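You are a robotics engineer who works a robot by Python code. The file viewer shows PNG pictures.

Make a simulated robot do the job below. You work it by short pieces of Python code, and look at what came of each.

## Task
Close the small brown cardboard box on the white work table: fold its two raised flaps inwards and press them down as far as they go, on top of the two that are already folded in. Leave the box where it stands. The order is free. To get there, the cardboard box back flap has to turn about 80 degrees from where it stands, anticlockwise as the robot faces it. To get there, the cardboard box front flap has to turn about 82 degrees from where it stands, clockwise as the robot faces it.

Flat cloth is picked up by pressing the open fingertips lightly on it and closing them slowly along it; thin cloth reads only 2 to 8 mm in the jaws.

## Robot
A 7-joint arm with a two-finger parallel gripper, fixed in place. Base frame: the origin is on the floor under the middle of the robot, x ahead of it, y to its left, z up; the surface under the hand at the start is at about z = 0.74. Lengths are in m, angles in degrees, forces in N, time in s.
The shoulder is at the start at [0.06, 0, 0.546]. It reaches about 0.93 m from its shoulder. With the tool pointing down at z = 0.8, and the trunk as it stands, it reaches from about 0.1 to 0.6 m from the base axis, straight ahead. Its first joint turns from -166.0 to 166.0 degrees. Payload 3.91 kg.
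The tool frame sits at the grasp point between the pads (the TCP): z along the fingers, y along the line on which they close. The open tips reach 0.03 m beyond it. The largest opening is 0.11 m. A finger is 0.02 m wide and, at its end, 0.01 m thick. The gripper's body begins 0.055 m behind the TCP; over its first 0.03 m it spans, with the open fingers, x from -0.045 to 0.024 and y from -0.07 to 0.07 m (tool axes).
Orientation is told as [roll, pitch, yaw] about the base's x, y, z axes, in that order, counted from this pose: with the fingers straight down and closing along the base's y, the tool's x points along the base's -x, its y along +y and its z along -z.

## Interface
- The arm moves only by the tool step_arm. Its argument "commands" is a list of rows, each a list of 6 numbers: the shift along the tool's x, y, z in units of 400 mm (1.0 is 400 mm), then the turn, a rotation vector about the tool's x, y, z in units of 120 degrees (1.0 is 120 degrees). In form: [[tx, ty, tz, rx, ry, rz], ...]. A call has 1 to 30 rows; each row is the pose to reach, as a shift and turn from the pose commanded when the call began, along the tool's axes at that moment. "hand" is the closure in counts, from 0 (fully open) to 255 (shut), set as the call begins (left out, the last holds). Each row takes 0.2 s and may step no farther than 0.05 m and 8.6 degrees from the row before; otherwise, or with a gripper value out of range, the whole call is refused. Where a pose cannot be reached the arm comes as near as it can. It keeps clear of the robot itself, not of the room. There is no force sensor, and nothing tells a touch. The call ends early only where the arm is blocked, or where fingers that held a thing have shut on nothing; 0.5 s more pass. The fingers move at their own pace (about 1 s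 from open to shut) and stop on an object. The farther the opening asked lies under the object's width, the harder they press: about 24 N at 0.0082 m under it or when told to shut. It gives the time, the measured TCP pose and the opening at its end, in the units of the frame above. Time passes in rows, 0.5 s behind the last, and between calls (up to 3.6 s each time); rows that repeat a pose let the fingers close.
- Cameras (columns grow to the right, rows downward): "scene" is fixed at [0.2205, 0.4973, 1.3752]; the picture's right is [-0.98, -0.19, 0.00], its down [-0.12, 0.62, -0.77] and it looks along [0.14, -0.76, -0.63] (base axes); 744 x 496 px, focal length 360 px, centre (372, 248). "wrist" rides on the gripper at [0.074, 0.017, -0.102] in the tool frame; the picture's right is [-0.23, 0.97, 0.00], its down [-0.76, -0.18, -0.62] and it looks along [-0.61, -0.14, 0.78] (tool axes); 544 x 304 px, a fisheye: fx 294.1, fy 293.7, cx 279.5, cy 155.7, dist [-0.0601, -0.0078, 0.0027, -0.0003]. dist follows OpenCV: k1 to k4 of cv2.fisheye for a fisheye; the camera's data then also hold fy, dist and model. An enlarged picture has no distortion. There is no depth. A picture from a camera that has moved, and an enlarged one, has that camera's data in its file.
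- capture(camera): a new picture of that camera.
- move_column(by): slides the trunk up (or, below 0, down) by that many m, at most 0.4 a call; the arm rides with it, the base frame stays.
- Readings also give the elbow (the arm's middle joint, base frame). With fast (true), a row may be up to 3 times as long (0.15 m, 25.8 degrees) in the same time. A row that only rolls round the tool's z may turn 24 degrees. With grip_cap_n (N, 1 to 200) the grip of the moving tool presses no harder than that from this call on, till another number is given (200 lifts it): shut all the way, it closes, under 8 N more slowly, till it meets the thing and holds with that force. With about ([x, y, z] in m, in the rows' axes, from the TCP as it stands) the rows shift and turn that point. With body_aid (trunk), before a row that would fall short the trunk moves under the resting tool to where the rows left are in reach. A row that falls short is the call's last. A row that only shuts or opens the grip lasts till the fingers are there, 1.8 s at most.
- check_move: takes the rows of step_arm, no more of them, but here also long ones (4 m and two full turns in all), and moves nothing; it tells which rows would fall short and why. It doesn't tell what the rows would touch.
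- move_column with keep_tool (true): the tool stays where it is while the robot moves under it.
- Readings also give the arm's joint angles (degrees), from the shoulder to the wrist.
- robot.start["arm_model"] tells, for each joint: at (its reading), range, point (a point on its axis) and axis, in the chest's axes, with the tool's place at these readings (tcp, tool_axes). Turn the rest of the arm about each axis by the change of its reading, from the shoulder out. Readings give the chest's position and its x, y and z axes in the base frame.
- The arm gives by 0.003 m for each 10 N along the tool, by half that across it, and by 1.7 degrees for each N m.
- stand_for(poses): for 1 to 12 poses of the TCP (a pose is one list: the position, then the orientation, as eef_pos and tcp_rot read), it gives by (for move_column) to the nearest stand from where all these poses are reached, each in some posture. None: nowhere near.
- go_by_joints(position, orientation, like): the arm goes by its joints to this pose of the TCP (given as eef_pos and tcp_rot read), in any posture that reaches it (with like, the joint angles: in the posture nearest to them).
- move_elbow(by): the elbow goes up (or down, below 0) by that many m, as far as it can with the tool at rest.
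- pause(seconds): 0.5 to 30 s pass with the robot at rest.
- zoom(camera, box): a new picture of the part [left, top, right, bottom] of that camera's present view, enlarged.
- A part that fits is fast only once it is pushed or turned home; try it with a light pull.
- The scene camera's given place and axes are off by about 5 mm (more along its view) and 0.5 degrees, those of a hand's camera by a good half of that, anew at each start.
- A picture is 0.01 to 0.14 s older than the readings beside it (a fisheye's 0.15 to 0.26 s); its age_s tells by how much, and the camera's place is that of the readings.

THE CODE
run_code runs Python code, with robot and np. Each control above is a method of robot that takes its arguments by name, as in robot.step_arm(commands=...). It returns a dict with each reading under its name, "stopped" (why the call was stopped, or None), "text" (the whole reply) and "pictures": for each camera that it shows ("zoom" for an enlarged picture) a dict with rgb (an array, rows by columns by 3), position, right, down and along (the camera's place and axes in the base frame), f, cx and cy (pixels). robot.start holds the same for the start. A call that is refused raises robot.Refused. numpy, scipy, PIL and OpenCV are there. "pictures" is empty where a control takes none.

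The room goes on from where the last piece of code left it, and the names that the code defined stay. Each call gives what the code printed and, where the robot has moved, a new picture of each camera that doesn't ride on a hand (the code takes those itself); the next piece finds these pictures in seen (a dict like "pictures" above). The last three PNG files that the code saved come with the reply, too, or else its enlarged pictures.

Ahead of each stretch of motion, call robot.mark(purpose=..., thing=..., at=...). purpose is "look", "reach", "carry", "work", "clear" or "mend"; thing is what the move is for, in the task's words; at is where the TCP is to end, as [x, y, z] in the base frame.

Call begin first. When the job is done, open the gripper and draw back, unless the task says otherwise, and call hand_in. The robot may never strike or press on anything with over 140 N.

Request:
begin()

```text
The code runs in /workdir/runs/start0.
t: 0.0
eef_pos: [0.5498, -0.1396, 0.8307]
tcp_rot: [0.0, 0.2, 0.0]
grip_width: 0.1099
joint angles: [15.8, 27.9, -0.5, 37.5, 0.3, 114.5, -16.1]
elbow: [0.2592, -0.0588, 0.8589]
trunk travel left (down, up): [-0.101, 0.089]
chest position: [0.0018, -0.0001, 0.5465]
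chest axes: [[1.0, 0.0, -0.0024], [0.0, 1.0, -0.0003], [0.0024, 0.0003, 1.0]]
at 0 s; pictures: scene
```

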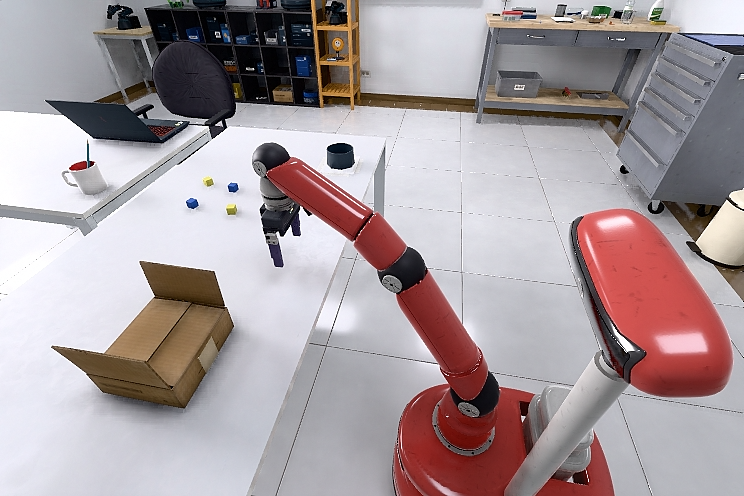

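```python
print(robot.start.keys())
print(robot.start['arm_model'])
p=robot.start['pictures']['scene']
print({k:v for k,v in p.items() if k!='rgb'})
from PIL import Image
z=robot.zoom(camera='scene',box=[40,250,250,420])
print(z['text'])
zz=z['pictures']['zoom']
print({k:v for k,v in zz.items() if k!='rgb'},zz['rgb'].shape)
Image.fromarray(zz['rgb']).save('z0.png')
w=robot.capture(camera='wrist')
ww=w['pictures']['wrist']
print({k:v for k,v in ww.items() if k!='rgb'})
Image.fromarray(ww['rgb']).save('w0.png')
```

```text
dict_keys(['stopped', 'text', 't', 'eef_pos', 'tcp_rot', 'grip_width', 'joint angles', 'elbow', 'trunk travel left (down, up)', 'chest position', 'chest axes', 'pictures', 'arm_model'])
{'at': [15.77, 27.94, -0.48, 37.5, 0.27, 114.47, -16.09], 'range': [[-164.0, 164.0], [-84.0, 118.0], [-147.0, 147.0], [2.0, 147.0], [-164.0, 164.0], [-115.0, 115.0], [-172.0, 172.0]], 'point': [[0.0591, -0.0001, -0.1671], [0.0587, -0.0002, 0.0004], [0.1091, -0.0145, 0.0997], [0.259, -0.0574, 0.3138], [0.3403, -0.0807, 0.3945], [0.5455, -0.14, 0.4926], [0.5458, -0.14, 0.4226]], 'axis': [[0.0024, 0.0003, -1.0], [0.2718, 0.9624, 0.0009], [0.4489, -0.1276, 0.8844], [0.2789, 0.9603, -0.003], [0.873, -0.2522, 0.4175], [0.277, 0.9609, 0.0013], [0.0038, 0.0002, -1.0]], 'slides': [False, False, False, False, False, False, False], 'tcp': [0.5463, -0.14, 0.2876], 'tool_axes': [[-1.0, -0.0001, -0.0038], [-0.0001, 1.0, 0.0002], [0.0038, 0.0002, -1.0]]}
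{'position': array([0.2205, 0.4973, 1.3752]), 'right': array([-0.9827, -0.1852,  0.    ]), 'down': array([-0.1174,  0.6228, -0.7735]), 'along': array([ 0.1433, -0.7601, -0.6338]), 'f': 359.6, 'cx': 372.0, 'cy': 248.0, 'age_s': 0.035}
2.92 times; it has an f, cx and cy of its own
{'position': array([0.2205, 0.4973, 1.3752]), 'right': array([-0.9827, -0.1852,  0.    ]), 'down': array([-0.1174,  0.6228, -0.7735]), 'along': array([ 0.1433, -0.7601, -0.6338]), 'f': 1049.1, 'cx': 1034.3, 'cy': -5.8, 'age_s': 0.035} (496, 744, 3)
{'position': array([ 0.4774, -0.1241,  0.9344]), 'right': array([ 2.277e-01,  9.738e-01, -2.000e-04]), 'down': array([ 0.7627, -0.1783,  0.6217]), 'along': array([ 0.6053, -0.1417, -0.7833]), 'f': 294.1, 'cx': 279.5, 'cy': 155.7, 'fy': 293.7, 'dist': array([-0.0601, -0.0078,  0.0027, -0.0003]), 'model': 'fisheye', 'age_s': 0.216}
at 0 s; pictures: z0.png, w0.png
```

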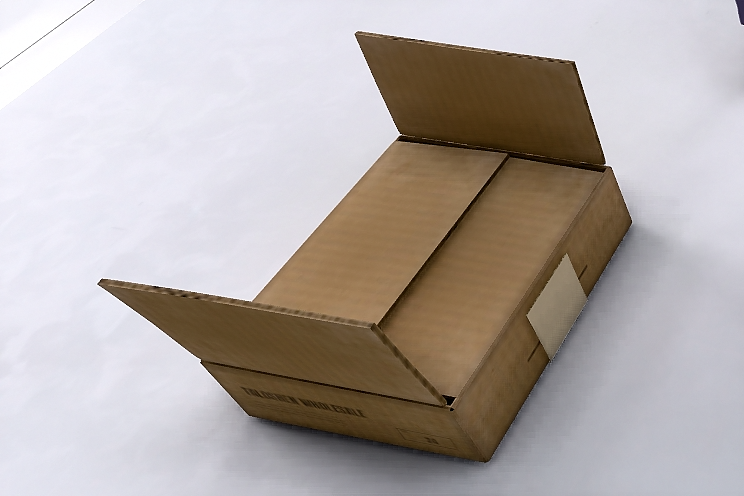

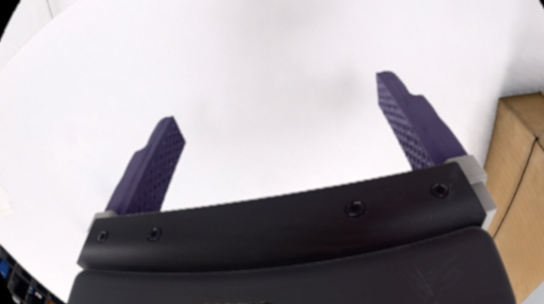

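```python
def ray(p,u,v):
    d=p['along']+p['right']*(u-p['cx'])/p['f']+p['down']*(v-p['cy'])/p['f']
    return d/np.linalg.norm(d)
def onz(p,u,v,z):
    d=ray(p,u,v); return p['position']+d*(z-p['position'][2])/d[2]
def proj(p,X):
    d=np.array(X)-p['position']; a=d@p['along']
    return np.array([p['cx']+p['f']*(d@p['right'])/a,p['cy']+p['f']*(d@p['down'])/a])
for uv in [(250,415),(487,461),(632,223)]:
    print(onz(zz,*uv,0.74))
zs=[]
for i,b in enumerate([[125,250,249,345],[44,325,200,420]]):
    q=robot.zoom(camera='scene',box=b)['pictures']['zoom']; zs.append(q)
    Image.fromarray(q['rgb']).resize((1488,992),Image.LANCZOS).save(f'z{i+1}.png')
```

```text
[0.7795442  0.24711239 0.74      ]
[0.61262269 0.24635136 0.74      ]
[0.61193934 0.05938184 0.74      ]
at 0 s; pictures: z1.png, z2.png
```

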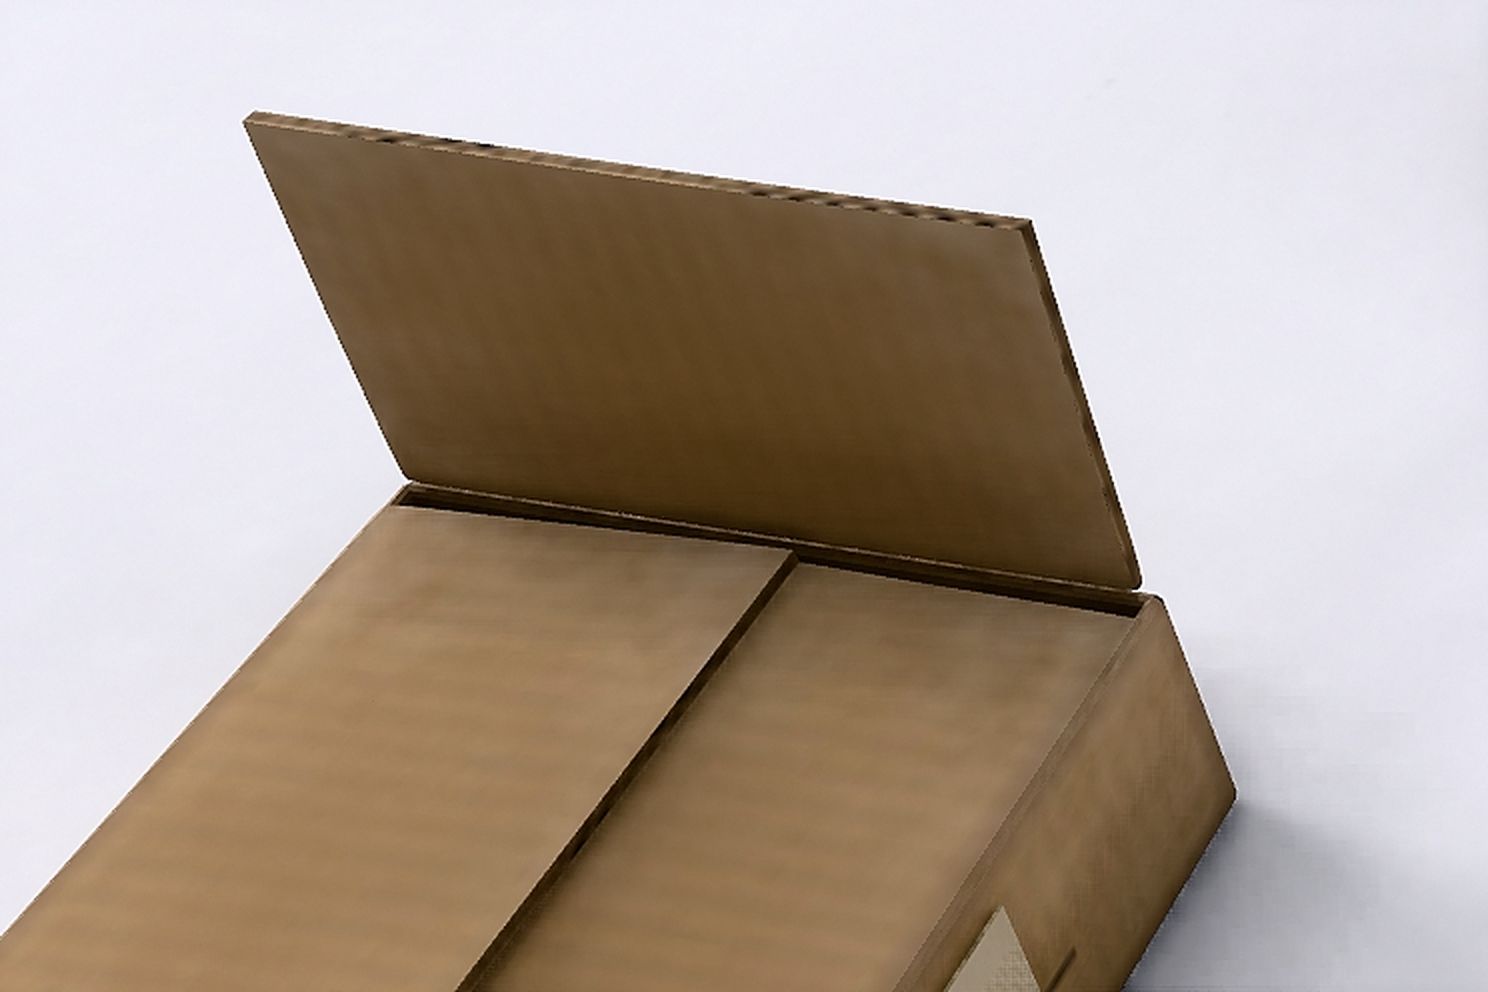

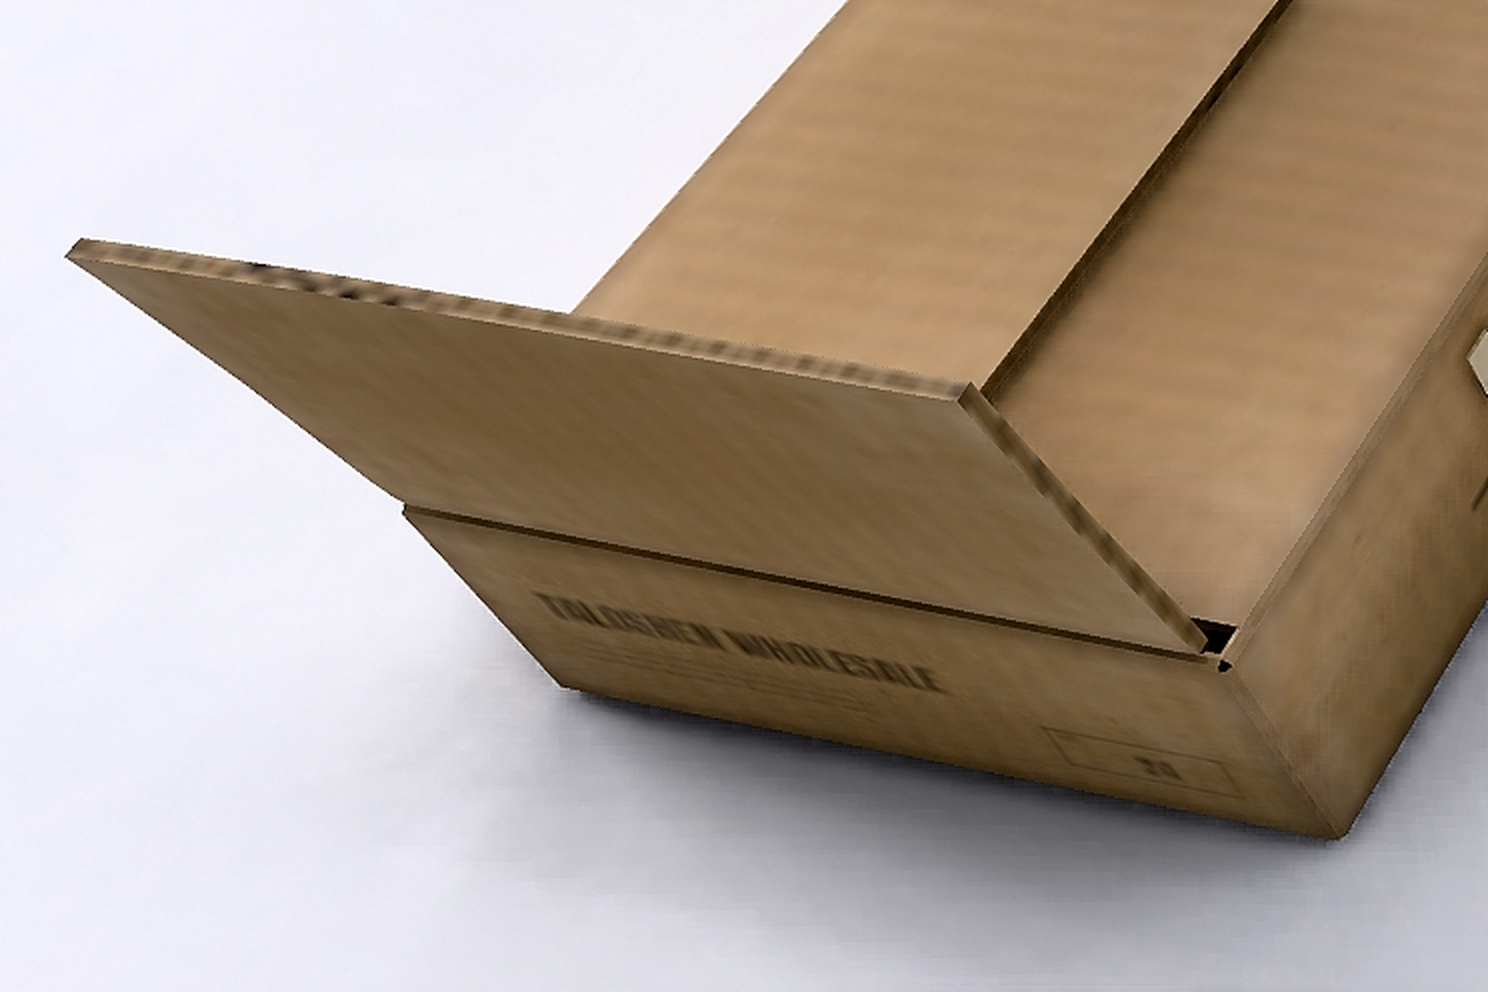

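```python
from scipy.optimize import least_squares
from scipy.spatial.transform import Rotation as R
import cv2
def model(q,zt=0.74):
    cx,cy,yaw,W,D,H,L,aF,aN,ins=q
    Rz=R.from_euler('z',yaw).as_matrix()
    def P(x,y,z): return Rz@np.array([x,y,0])+np.array([cx,cy,zt+z])
    w=W/2-ins
    return dict(bNL=P(W/2,D/2,0),bNR=P(-W/2,D/2,0),bFR=P(-W/2,-D/2,0),
      tNL=P(W/2,D/2,H),tNR=P(-W/2,D/2,H),tFR=P(-W/2,-D/2,H),tFL=P(W/2,-D/2,H),
      fFL=P(w,-D/2+.002+L*np.cos(aF),H+.002+L*np.sin(aF)),fFR=P(-w,-D/2+.002+L*np.cos(aF),H+.002+L*np.sin(aF)),
      fNL=P(w,D/2-.002-L*np.cos(aN),H+.002+L*np.sin(aN)),fNR=P(-w,D/2-.002-L*np.cos(aN),H+.002+L*np.sin(aN)))
obs=[(0,'fFL',251,117),(0,'fFR',1026,224),(0,'tFL',409,483),(0,'tFR',1160,597),(0,'bFR',1238,795),
(1,'fNL',74,248),(1,'fNR',964,392),(1,'tNL',402,511),(1,'tNR',1226,670),(1,'bNL',561,687),(1,'bNR',1342,843)]
def res(q):
    m=model(q); return np.concatenate([proj(zs[i],m[k])-np.array([u,v])/2 for i,k,u,v in obs])
s=least_squares(res,[.695,.153,0,.167,.187,.06,.09,1.4,1.4,.003])
print(s.x,np.degrees(s.x[[2,7,8]]),s.fun.round(1))
M=model(s.x)
for k in M: print(k,M[k].round(4))
def projw(p,X):
    d=np.array(X)-p['position']; c=np.array([d@p['right'],d@p['down'],d@p['along']])
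    r=np.hypot(c[0],c[1]); th=np.arctan2(r,c[2]); k=p['dist']
    td=th*(1+k[0]*th**2+k[1]*th**4+k[2]*th**6+k[3]*th**8)
    return np.array([p['cx']+p['f']*td*c[0]/r,p['cy']+p['fy']*td*c[1]/r])
im=cv2.resize(ww['rgb'],None,fx=3,fy=3,interpolation=cv2.INTER_CUBIC)
for k in M:
    u=projw(ww,M[k]); print(k,u.round(1)); cv2.circle(im,tuple((u*3).astype(int).tolist()),4,(255,0,0),-1)
Image.fromarray(im).save('w0.png')
q=robot.zoom(camera='scene',box=[220,170,350,280])['pictures']['zoom']
im=cv2.resize(q['rgb'],None,fx=2,fy=2,interpolation=cv2.INTER_CUBIC)
e=np.array(robot.start['eef_pos'])
for sy in(-1,1):
  for yy in (.055,.065):
    for sx in (-1,1):
      u=proj(q,e+[sx*.01,sy*yy,-.03]);cv2.circle(im,tuple((u*2).astype(int).tolist()),3,(0,255,0),-1)
Image.fromarray(im).save('g0.png')
```

```text
[0.69571933 0.1532944  0.00437002 0.16796545 0.18895383 0.06253265
 0.09495568 1.65194918 1.6863479  0.00288638] [ 0.25038397 94.64971593 96.62061744] [-1.8  0.1  1.3 -1.  -0.5  0.6  0.6 -0.5 -0.5 -0.3  2.2 -3.  -1.6  3.5
 -0.5  1.1  0.  -0.9  0.4  1.   0.2 -1. ]
bNL [0.7793 0.2481 0.74  ]
bNR [0.6113 0.2474 0.74  ]
bFR [0.6122 0.0585 0.74  ]
tNL [0.7793 0.2481 0.8025]
tNR [0.6113 0.2474 0.8025]
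tFR [0.6122 0.0585 0.8025]
tFL [0.7801 0.0592 0.8025]
fFL [0.7773 0.0535 0.8992]
fFR [0.6151 0.0528 0.8992]
fNL [0.7764 0.2571 0.8989]
fNR [0.6142 0.2564 0.8989]
bNL [551.5 182.8]
bNR [580.6  90.6]
bFR [499.  102.5]
tNL [568.  210.4]
tNR [606.3 117.4]
tFR [534.8 141.3]
tFL [485.9 252.5]
fFL [505.3 319.4]
fFR [585.3 233. ]
fNL [592.9 254. ]
fNR [642.  168.7]
at 0 s; pictures: w0.png, g0.png
```

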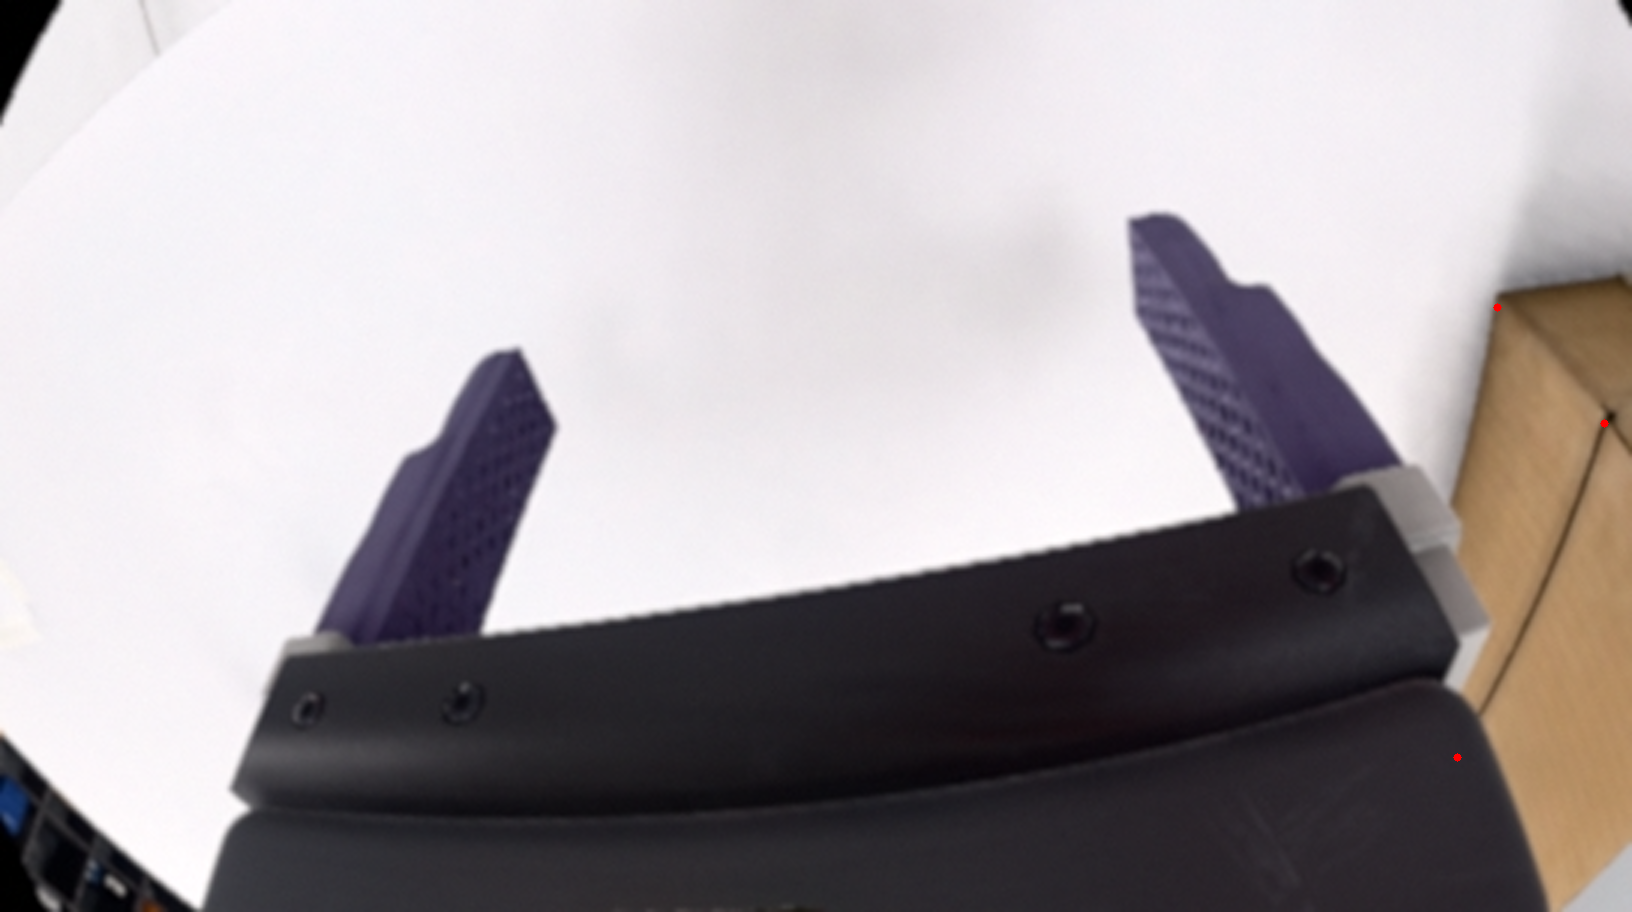

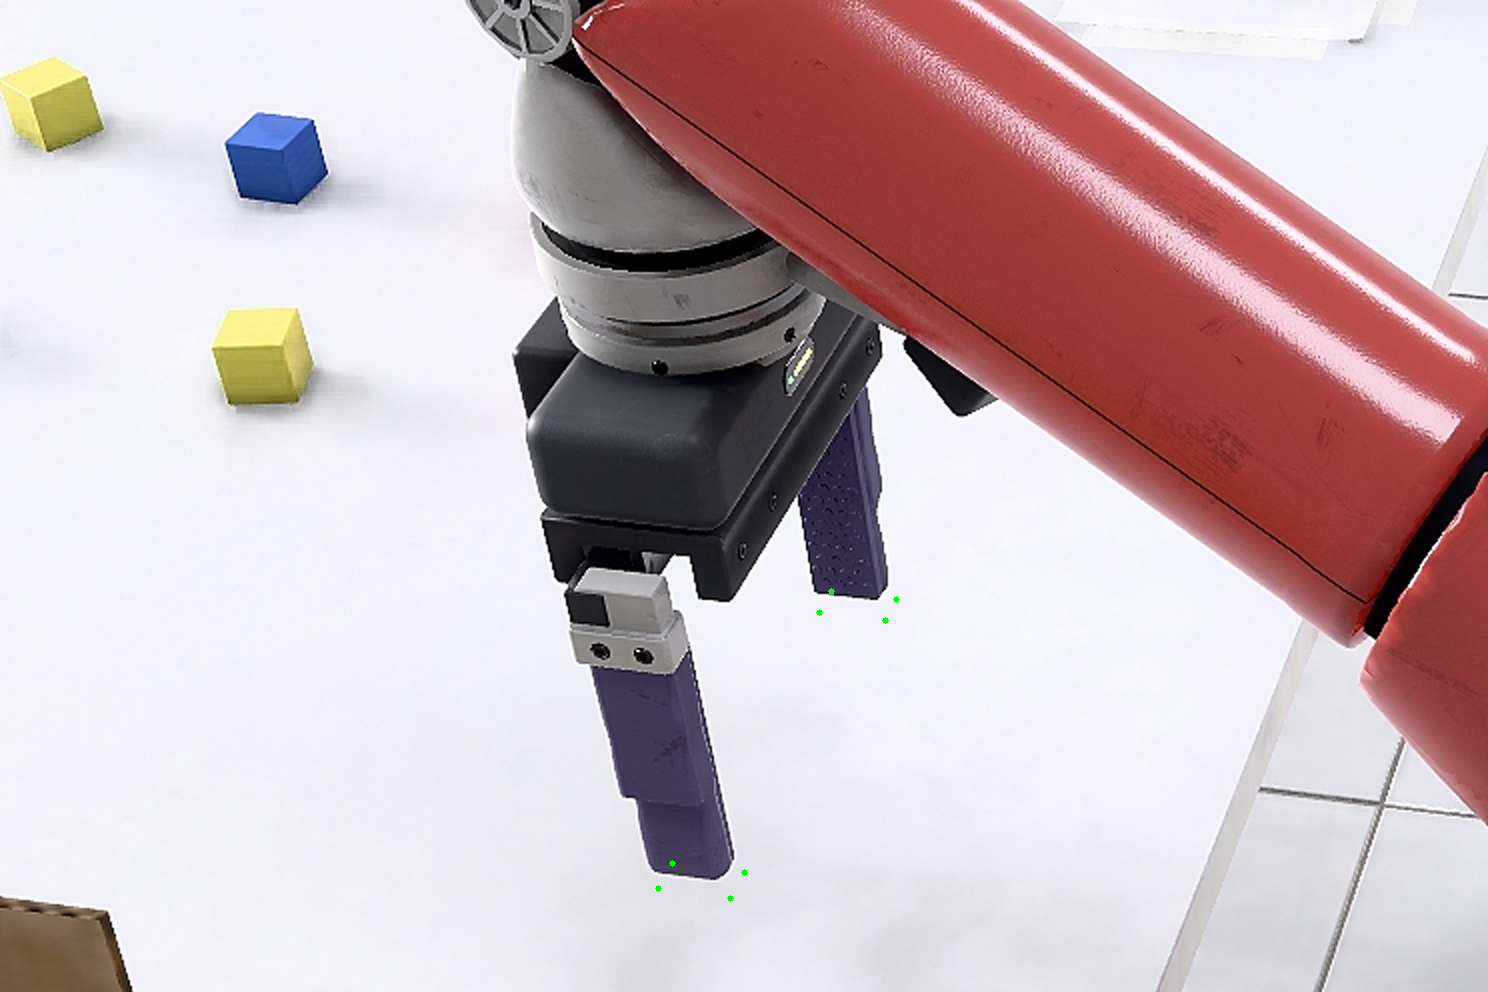

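```python
R0=np.diag([-1.,1,-1])
def Rof(rpy): return R.from_euler('xyz',rpy,degrees=True).as_matrix()@R0
def tcp_for(C,rpy):
    Rm=Rof(rpy); return np.array(C)-0.03*Rm[:,2]-0.01*Rm[:,0]
for a in (35,40,45,50,55):
  for xc in (0.67,0.69):
    rpy=[0,-a,0]
    Cs=[(xc,0.025,0.88),(xc,0.125,0.808),(xc,0.25,0.92),(xc,0.285,0.91),(xc,0.285,0.88),(xc,0.18,0.808)]
    r=robot.stand_for(poses=[list(tcp_for(C,rpy))+rpy for C in Cs])
    print(a,xc,r['text'])
for uv in [(250,490),(345,245),(384,140)]: print(onz(p,*uv,0.74))
im=cv2.resize(ww['rgb'],None,fx=3,fy=3,interpolation=cv2.INTER_CUBIC)
Rm=Rof(robot.start['tcp_rot'])
for sy in(-1,1):
    for sx in (-1,1):
      u=projw(ww,e+Rm@[sx*.01,sy*.055,.03]);cv2.circle(im,tuple((u*3).astype(int).tolist()),3,(0,255,0),-1)
Image.fromarray(im).save('w0.png')
```

```text
35 0.67 by: None
35 0.69 by: None
40 0.67 by: None
40 0.69 by: None
45 0.67 by: None
45 0.69 by: None
50 0.67 by: None
50 0.69 by: None
55 0.67 by: None
55 0.69 by: None
[0.43933684 0.34424663 0.74      ]
[ 0.44129358 -0.26349608  0.74      ]
[ 0.45111639 -1.01095956  0.74      ]
at 0 s; pictures: scene, w0.png
```

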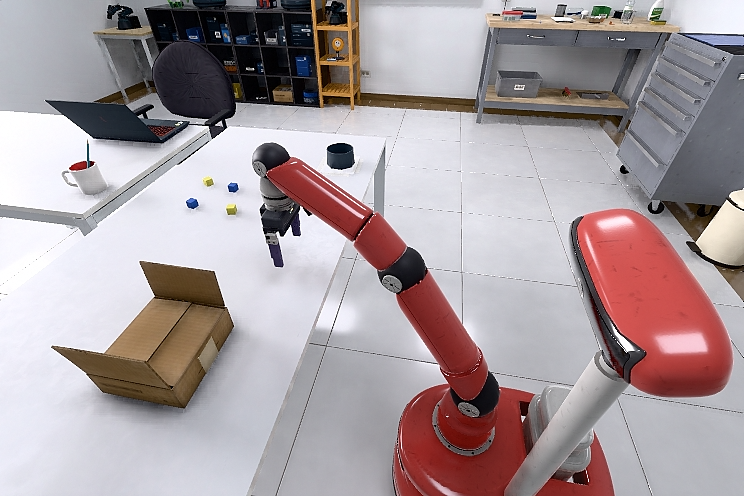

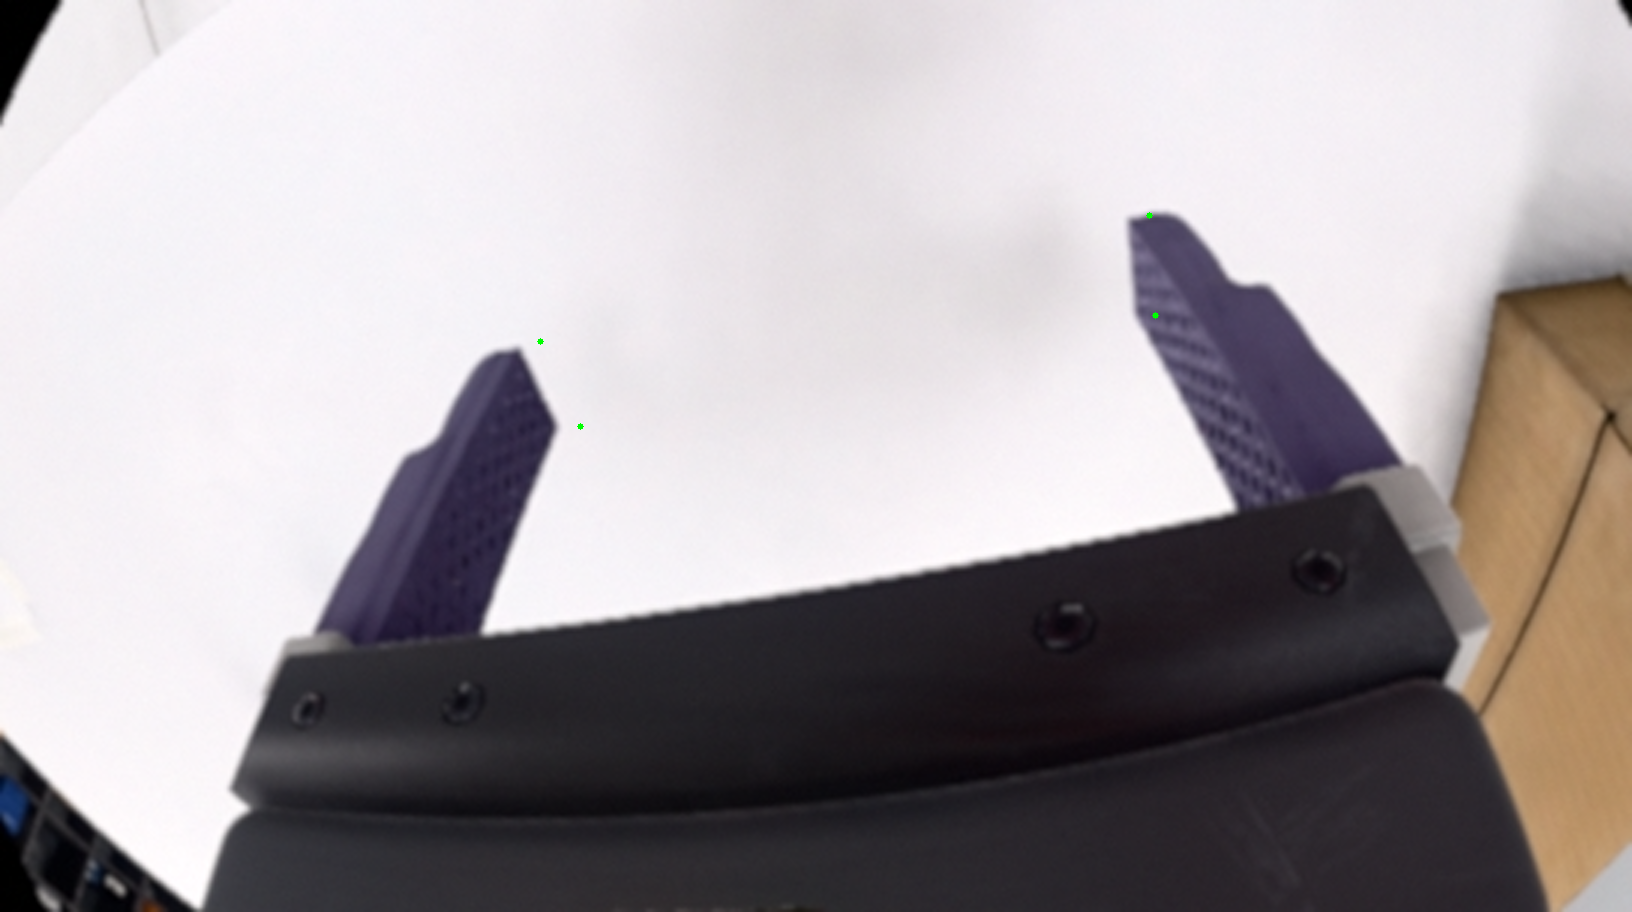

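```python
AM=robot.start['arm_model']
def fk(qd,chest):
    T=np.eye(4); pts=[]
    for i in range(7):
        a=np.array(AM['axis'][i]);a=a/np.linalg.norm(a);pt=np.array(AM['point'][i])
        pts.append((T@np.r_[pt,1])[:3]+chest)
        Ri=R.from_rotvec(a*np.radians(qd[i]-AM['at'][i])).as_matrix()
        Ti=np.eye(4);Ti[:3,:3]=Ri;Ti[:3,3]=pt-Ri@pt;T=T@Ti
    return (T@np.r_[AM['tcp'],1])[:3]+chest, T[:3,:3]@np.array(AM['tool_axes']).T, pts
lo,hi=np.array(AM['range']).T
def ik(P,Rm,chest,q0=None):
    q0=np.array(AM['at']) if q0 is None else q0
    def f(q):
        a,b,_=fk(q,chest); return np.r_[(a-P)*1000,np.degrees(R.from_matrix(b@Rm.T).as_rotvec())*3,(q-q0)*0.003]
    s=least_squares(f,np.clip(q0,lo+.01,hi-.01),bounds=(lo,hi)); return s.x,np.linalg.norm(s.fun[:6])
ch=np.array(robot.start['chest position'])
for a,yaw in ((45,0),(50,10),(55,0),(55,15)):
    xc=.675;rpy=[0,-a,yaw]
    Cs=[(xc,0.025,0.88),(xc,0.125,0.808),(xc,0.25,0.915),(xc,0.285,0.905),(xc,0.285,0.88),(xc,0.18,0.808)]
    for C in Cs:
        P=tcp_for(C,rpy)
        q,er=ik(P,Rof(rpy),ch+[0,0,.085])
        print(a,yaw,C,q.round(0),round(er,1),robot.stand_for(poses=[[float(v) for v in P]+rpy])['text'])
```

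```text
45 0 (0.675, 0.025, 0.88) [ 1. 12.  5. 74. -5. 49.  5.] 0.0 by: 0.0
45 0 (0.675, 0.125, 0.808) [-11.  14.   5.  84. -19.  40.  26.] 0.0 by: 0.0
45 0 (0.675, 0.25, 0.915) [-28.  27.   1.  47. -22.  67.  30.] 0.0 by: None
45 0 (0.675, 0.285, 0.905) [-33.  30.  -2.  43. -22.  69.  32.] 0.0 by: None
45 0 (0.675, 0.285, 0.88) [-32.  28.   0.  51. -25.  64.  36.] 0.0 by: None
45 0 (0.675, 0.18, 0.808) [-18.  17.   5.  80. -25.  44.  34.] 0.0 by: 0.0
50 10 (0.675, 0.025, 0.88) [  7.  10.   8.  80.  10.  42. -14.] 0.0 by: 0.0
50 10 (0.675, 0.125, 0.808) [-5. 11.  8. 90. -7. 30.  7.] 0.0 by: 0.0
50 10 (0.675, 0.25, 0.915) [-22.  20.   7.  59. -19.  54.  22.] 0.0 by: None
50 10 (0.675, 0.285, 0.905) [-27.  23.   5.  57. -22.  54.  26.] 0.0 by: None
50 10 (0.675, 0.285, 0.88) [-26.  22.   6.  63. -23.  50.  28.] 0.0 by: None
50 10 (0.675, 0.18, 0.808) [-13.  13.   7.  87. -16.  31.  19.] 0.0 by: 0.0
55 0 (0.675, 0.025, 0.88) [ 2.  7.  6. 86. -7. 33.  8.] 0.0 by: 0.0
55 0 (0.675, 0.125, 0.808) [-14.  10.   3.  94. -33.  26.  39.] 0.0 by: 0.0
55 0 (0.675, 0.25, 0.915) [-27.  19.   5.  63. -34.  52.  41.] 0.0 by: None
55 0 (0.675, 0.285, 0.905) [-32.  22.   2.  60. -36.  54.  44.] 0.0 by: None
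55 0 (0.675, 0.285, 0.88) [-32.  21.   3.  66. -38.  50.  48.] 0.0 by: None
55 0 (0.675, 0.18, 0.808) [-20.  13.   3.  90. -40.  31.  49.] 0.0 by: 0.0
55 15 (0.675, 0.025, 0.88) [ 11.   8.   9.  84.  22.  36. -29.] 0.0 by: 0.0
55 15 (0.675, 0.125, 0.808) [ 0.  9. 12. 95.  5. 22. -8.] 0.0 by: 0.0
55 15 (0.675, 0.25, 0.915) [-18.  16.   9.  68. -17.  43.  18.] 0.0 by: None
55 15 (0.675, 0.285, 0.905) [-23.  19.   8.  66. -21.  43.  23.] 0.0 by: None
55 15 (0.675, 0.285, 0.88) [-24.  18.   7.  71. -22.  39.  25.] 0.0 by: 0.0
55 15 (0.675, 0.18, 0.808) [-10.  11.   8.  92.  -9.  22.   8.] 0.0 by: 0.0
at 0 s; pictures: scene
```

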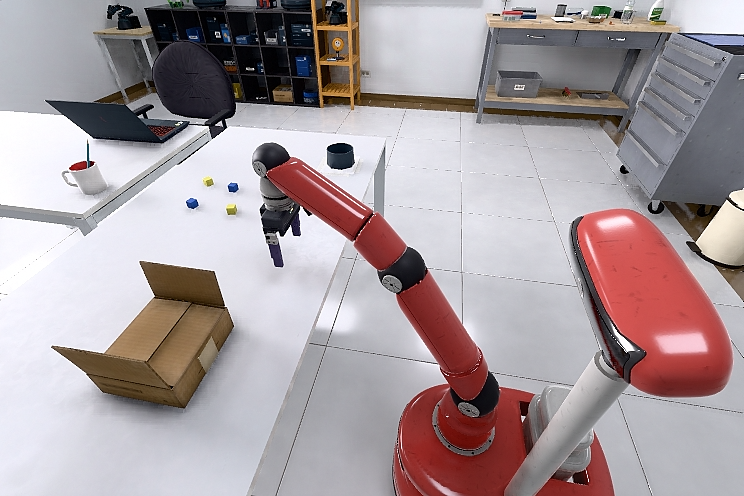

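```python
def row(P0,Rm0,P,Rm):
    return [float(v) for v in np.r_[Rm0.T@(np.array(P)-P0)/0.4,np.degrees(R.from_matrix(Rm0.T@Rm).as_rotvec())/120]]
P0=np.array(robot.start['eef_pos']);Rm0=Rof(robot.start['tcp_rot'])
for rpy in ([0,-45,0],[0,-50,10]):
    rows=[row(P0,Rm0,tcp_for(C,rpy),Rof(rpy)) for C in [(.68,.025,.88),(.68,.125,.81),(.68,.28,.915)]]
    print(robot.check_move(commands=rows)['text'])
for dz in (0,.04,.07):
  for rpy in ([0,-45,0],[0,-50,0],[0,-50,10],[0,-55,15]):
    print(dz,rpy,ik(tcp_for((.68,.28,.915),rpy),Rof(rpy),ch+[0,0,dz]))
```

```text
would fall short: row 3 (row 3: the arm is stretched; short by 0.059 m and 0.0 degrees; no clear posture reaches the last pose from here; it does with the tool turned by [15.0, -21.0, 15.0] degrees about the base axes; with body_aid the robot looks for a place from which the rows are in reach)
would fall short: row 3 (row 3: the arm is stretched; short by 0.018 m and 0.0 degrees; the last pose is in reach with the trunk moved by 0.05 m; with body_aid the robot looks for a place from which the rows are in reach)
0 [0, -45, 0] (array([-30.71291746,  39.18585636,   4.06048243,  12.0618992 ,
       -25.43364792,  82.10833715,  24.27746719]), np.float64(25.648005724301406))
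0 [0, -50, 0] (array([-31.55711112,  39.35859743,   3.64095099,  12.06251639,
       -27.54452732,  80.73806563,  25.00219414]), np.float64(13.442531584466552))
0 [0, -50, 10] (array([-28.28543851,  38.65590272,   5.5342413 ,  12.06173862,
       -19.69456485,  79.56121873,  15.36393952]), np.float64(7.529937653599248))
0 [0, -55, 15] (array([-27.01445764,  28.72496402,   2.02647647,  32.45196744,
       -13.02064168,  65.16830692,  12.79560683]), np.float64(0.000465334773258105))
0.04 [0, -45, 0] (array([-30.86063142,  41.39575046,   3.09138649,  12.0630719 ,
       -24.418007  ,  84.56453591,  24.98611718]), np.float64(7.774078282259989))
0.04 [0, -50, 0] (array([-34.07993268,  34.07822984,  -6.32741786,  27.81177688,
       -19.96126258,  74.07523389,  27.91560106]), np.float64(0.0005237135545315409))
0.04 [0, -50, 10] (array([-28.7470407 ,  29.13095669,   0.84649063,  36.50605607,
       -16.3821692 ,  66.95109661,  19.10021982]), np.float64(0.00048519220176694306))
0.04 [0, -55, 15] (array([-24.37697826,  22.6550564 ,   6.11083947,  50.13609396,
       -16.86032234,  54.15813167,  16.89977192]), np.float64(0.0005662674638987448))
0.07 [0, -45, 0] (array([-32.96839697,  35.0119968 ,  -5.27001471,  29.12285032,
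       -18.02585482,  76.18937493,  27.68029005]), np.float64(0.00046059375247245324))
0.07 [0, -50, 0] (array([-32.93008393,  28.37035988,  -1.76628347,  43.38262961,
       -25.30488322,  65.40928944,  33.22569863]), np.float64(0.0005987453932371194))
0.07 [0, -50, 10] (array([-27.14706644,  25.12335048,   3.68848235,  48.72276573,
       -19.34865879,  59.32620663,  22.48719185]), np.float64(0.0005572498434707198))
0.07 [0, -55, 15] (array([-23.25748261,  20.32621373,   7.19414639,  59.01169467,
       -18.56545458,  47.93689543,  19.39087756]), np.float64(0.000625713048656446))
at 0 s; pictures: scene
```

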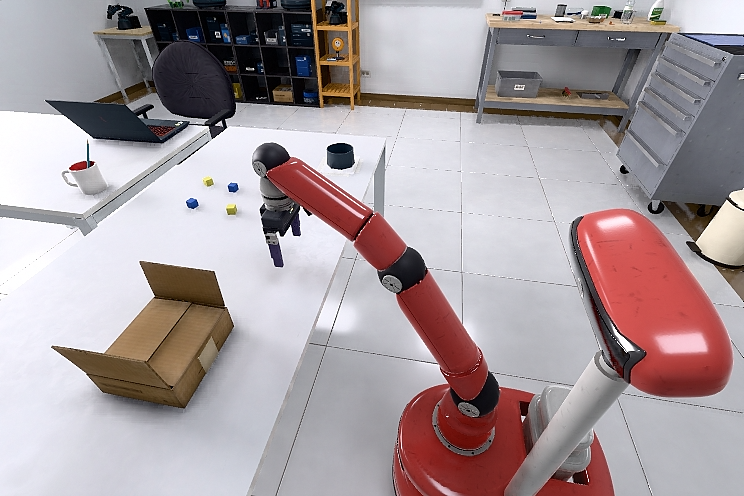

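```python
from scipy.spatial.transform import Slerp
def tip_of(r):
    Rm=Rof(r['tcp_rot']); return np.array(r['eef_pos'])+0.03*Rm[:,2]+0.01*Rm[:,0]
robot.mark(purpose='reach',thing='cardboard box back flap',at=[float(v) for v in tcp_for((.68,.025,.88),[0,-45,0])])
r=robot.move_column(by=0.08); print(r['text'])
P0=np.array(r['eef_pos']);Rm0=Rof(r['tcp_rot'])
rpyA=[0,-45,0]
P1=tcp_for((.68,.025,.88),rpyA);R1=Rof(rpyA)
sl=Slerp([0,1],R.from_matrix([Rm0,R1]))
n=10
ss=[(1-np.cos(np.pi*(i+1)/n))/2 for i in range(n)]
rows=[row(P0,Rm0,P0+(P1-P0)*s_,sl(s_).as_matrix()) for s_ in ss]
c=robot.check_move(commands=rows);print(c['text'])
if 'would fall short' not in c['text'] or 'no row' in c['text'] or 'none' in c['text'].lower():
    r=robot.step_arm(commands=rows,hand=255);print(r['text'],tip_of(r))
    cmdP,cmdR=P1,R1
    w1=robot.capture(camera='wrist')['pictures']['wrist']
    im=cv2.resize(w1['rgb'],None,fx=3,fy=3,interpolation=cv2.INTER_CUBIC)
    for k in M:
        u=projw(w1,M[k]); cv2.circle(im,tuple((u*3).astype(int).tolist()),4,(255,0,0),-1)
    Image.fromarray(im).save('w1.png')
    q1=robot.zoom(camera='scene',box=[40,220,300,420])['pictures']['zoom']
    Image.fromarray(q1['rgb']).resize((1488,992),Image.LANCZOS).save('z1.png')
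```

```text
t: 1.5
eef_pos: [0.5499, -0.1387, 0.9109]
tcp_rot: [0.0, 0.2, 0.0]
grip_width: 0.1099
joint angles: [15.8, 27.9, -0.4, 37.6, 0.2, 114.5, -16.1]
elbow: [0.2609, -0.0573, 0.9391]
trunk travel left (down, up): [-0.181, 0.009]
chest position: [0.0019, -0.0004, 0.6248]
chest axes: [[1.0, 0.0, -0.0025], [0.0, 1.0, -0.0003], [0.0025, 0.0003, 1.0]]
every row is in reach
t: 4.6
eef_pos: [0.6653, 0.0238, 0.9087]
tcp_rot: [0.2, -45.2, -0.4]
grip_width: 0.0002
joint angles: [-0.1, 12.5, 3.4, 71.9, -3.9, 50.3, 4.7]
elbow: [0.1783, 0.0036, 0.9817]
joints allow a turn about the tool's z of: [170.0, -180.0]
trunk travel left (down, up): [-0.181, 0.009]
chest position: [0.0015, 0.0001, 0.6248]
chest axes: [[1.0, 0.0, -0.002], [0.0, 1.0, -0.0011], [0.002, 0.0011, 1.0]] [0.67954103 0.0238053  0.8804654 ]
at 5 s; pictures: scene, w1.png, z1.png
```

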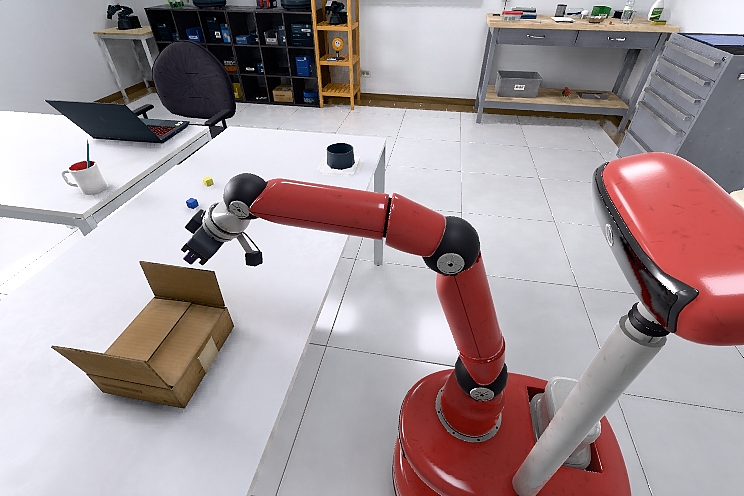

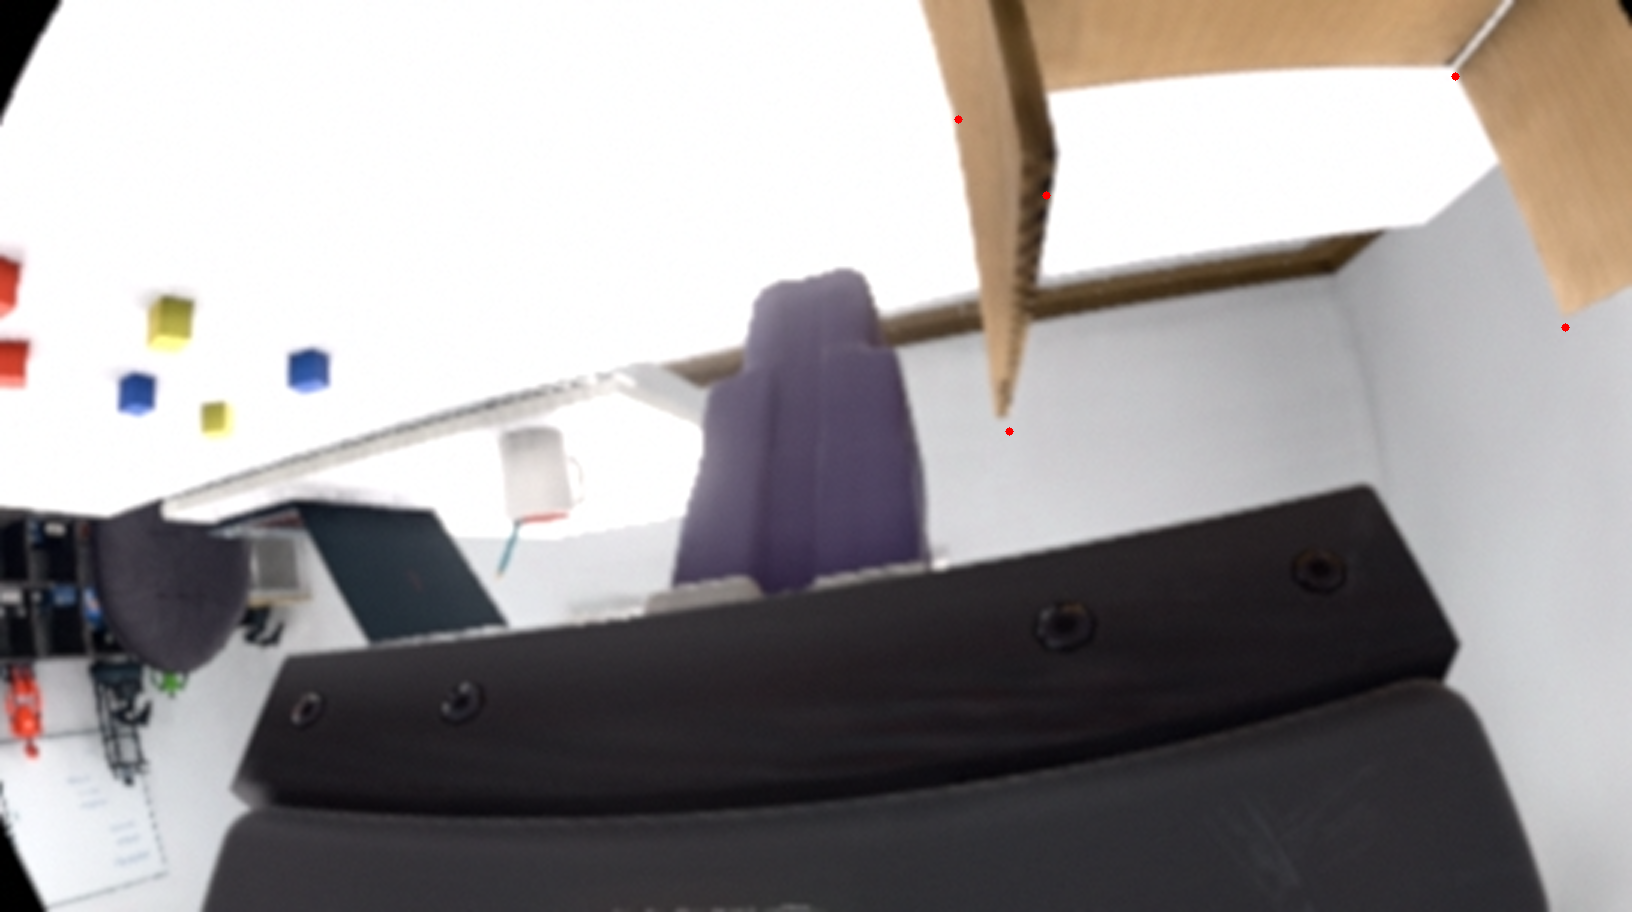

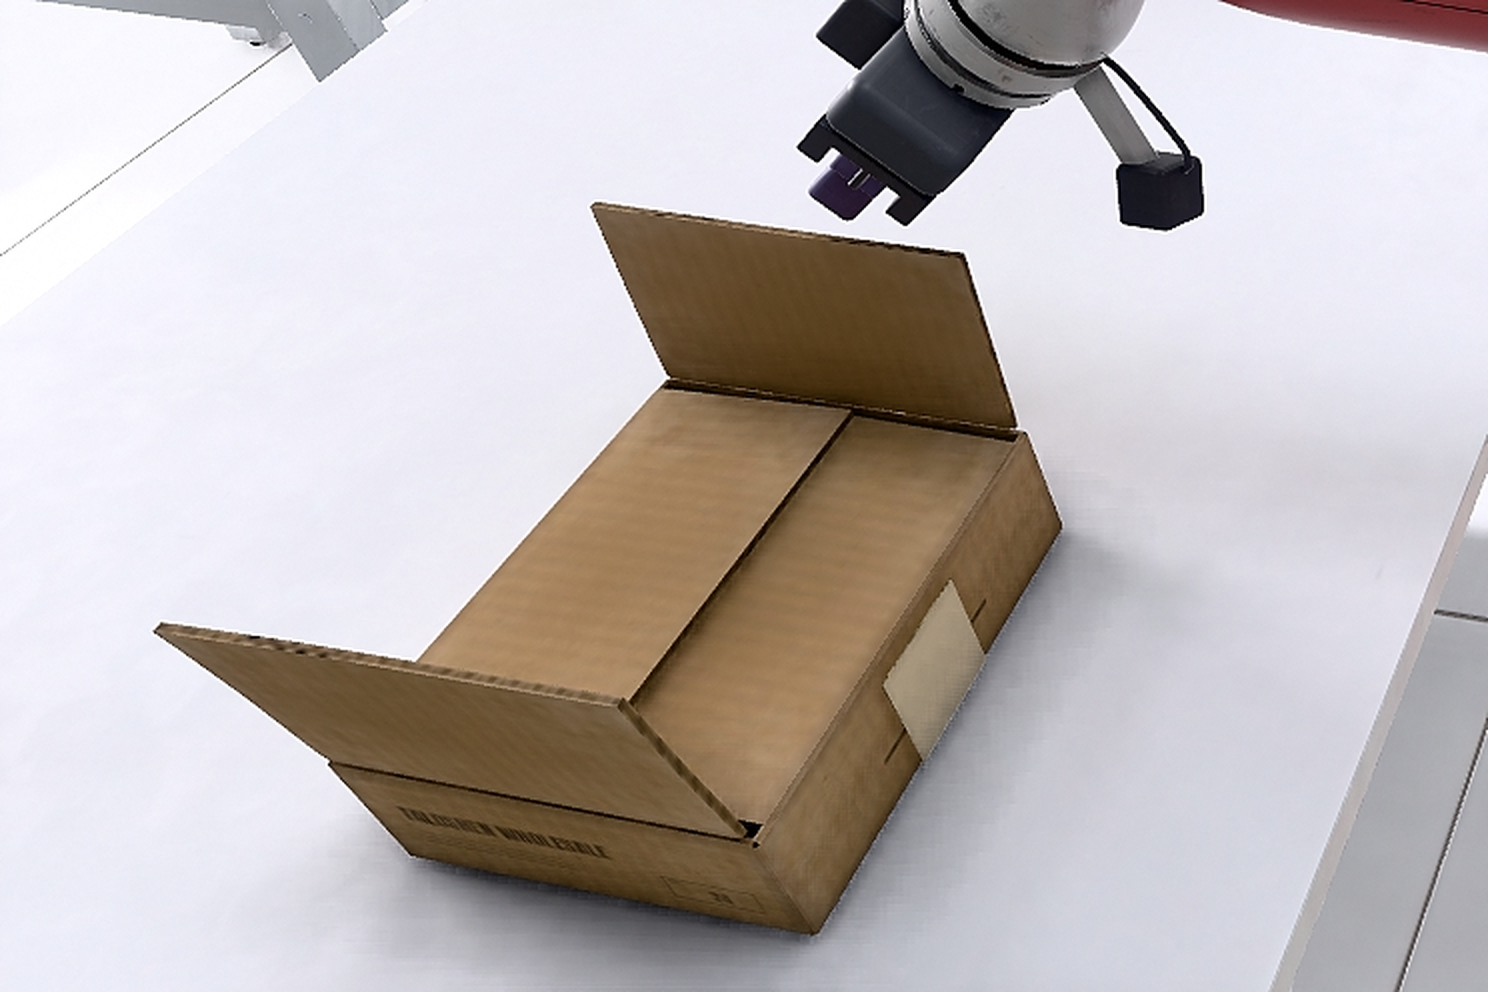

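```python
def adj(pc,d):
    B=np.array([pc['right'],pc['down'],pc['along']]).T
    B2=B@R.from_rotvec(d[3:]).as_matrix()
    o=dict(pc);o['position']=pc['position']+B@d[:3];o['right'],o['down'],o['along']=B2.T;return o
Rs=Rof(robot.start['tcp_rot'])
def res2(x):
    m=model(x[:10],x[10]);ds=x[11:17];dw=x[17:23]
    o=[(proj(adj(zs[i],ds),m[k])-np.array([u,v])/2)/1.5 for i,k,u,v in obs]
    for pc,k,u,v in [(ww,'bFR',1498,294),(ww,'tFR',1609,415),(w1,'fFR',1039,152),(w1,'fFL',1001,417),(w1,'fNL',1570,314),(w1,'tNL',1453,64)]:
        o.append((projw(adj(pc,dw),m[k])-np.array([u,v])/3)/1.0)
    for sx,sy,u,v in [(1,1,1130,218),(-1,1,1137,314),(1,-1,519,348),(-1,-1,558,428)]:
        o.append((projw(adj(ww,dw),e+Rs@[sx*.01,sy*.055,x[23]])-np.array([u,v])/3)/1.5)
    for sx,u,v in [(-1,815,593),(1,880,599)]:
        o.append((proj(adj(q_g,ds),e+Rs@[sx*.01,-.055,x[23]])-np.array([u,v])/2)/2)
    o+= [ds[:3]/.005,ds[3:]/.008,dw[:3]/.003,dw[3:]/.005,[(x[10]-.74)/.005,(x[23]-.03)/.003]]
    return np.concatenate(o)
q_g=robot.zoom(camera='scene',box=[220,170,350,280])['pictures']['zoom']
s2=least_squares(res2,np.r_[s.x,.74,np.zeros(12),.03],x_scale=.01)
print(s2.x.round(4),np.degrees(s2.x[[2,7,8]]),s2.fun.round(1))
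M=model(s2.x[:10],s2.x[10]);ds=s2.x[11:17];dw=s2.x[17:23]
for k in M: print(k,M[k].round(4))
```

```text
[ 6.9270e-01  1.5590e-01  5.0000e-04  1.6660e-01  1.8750e-01  6.2300e-02
  9.4000e-02  1.6546e+00  1.6877e+00  2.9000e-03  7.3850e-01 -2.4000e-03
  5.9000e-03  2.8000e-03  2.0000e-04  3.3000e-03  2.5000e-03  4.0000e-03
 -1.2000e-03  1.4000e-03 -3.2000e-03  5.0000e-04  1.1000e-03  2.9800e-02] [3.14850229e-02 9.48037104e+01 9.66999864e+01] [-0.8  0.   0.9 -0.8 -0.5  0.3  0.2 -0.4 -0.4 -0.1  1.6 -1.8 -1.1  2.5
 -0.4  0.6 -0.1 -0.8  0.4  0.8  0.1 -0.7  0.   0.5 -0.7 -1.3 -0.2 -0.1
  1.   0.4 -0.9  0.6  0.6  0.2  0.2 -0.6  0.3  0.6 -0.5 -0.6  0.1  0.6
 -0.1  0.2  0.2  0.5 -0.5  1.2  0.6  0.   0.4  0.3  1.3 -0.4  0.5 -0.6
  0.1  0.2 -0.3 -0.1]
bNL [0.776  0.2497 0.7385]
bNR [0.6094 0.2496 0.7385]
bFR [0.6095 0.0621 0.7385]
tNL [0.776  0.2497 0.8008]
tNR [0.6094 0.2496 0.8008]
tFR [0.6095 0.0621 0.8008]
tFL [0.7761 0.0622 0.8008]
fFL [0.7732 0.0563 0.8964]
fFR [0.6124 0.0563 0.8964]
fNL [0.7731 0.2586 0.8961]
fNR [0.6123 0.2586 0.8961]
at 5 s; pictures: 052_zoom.png
```

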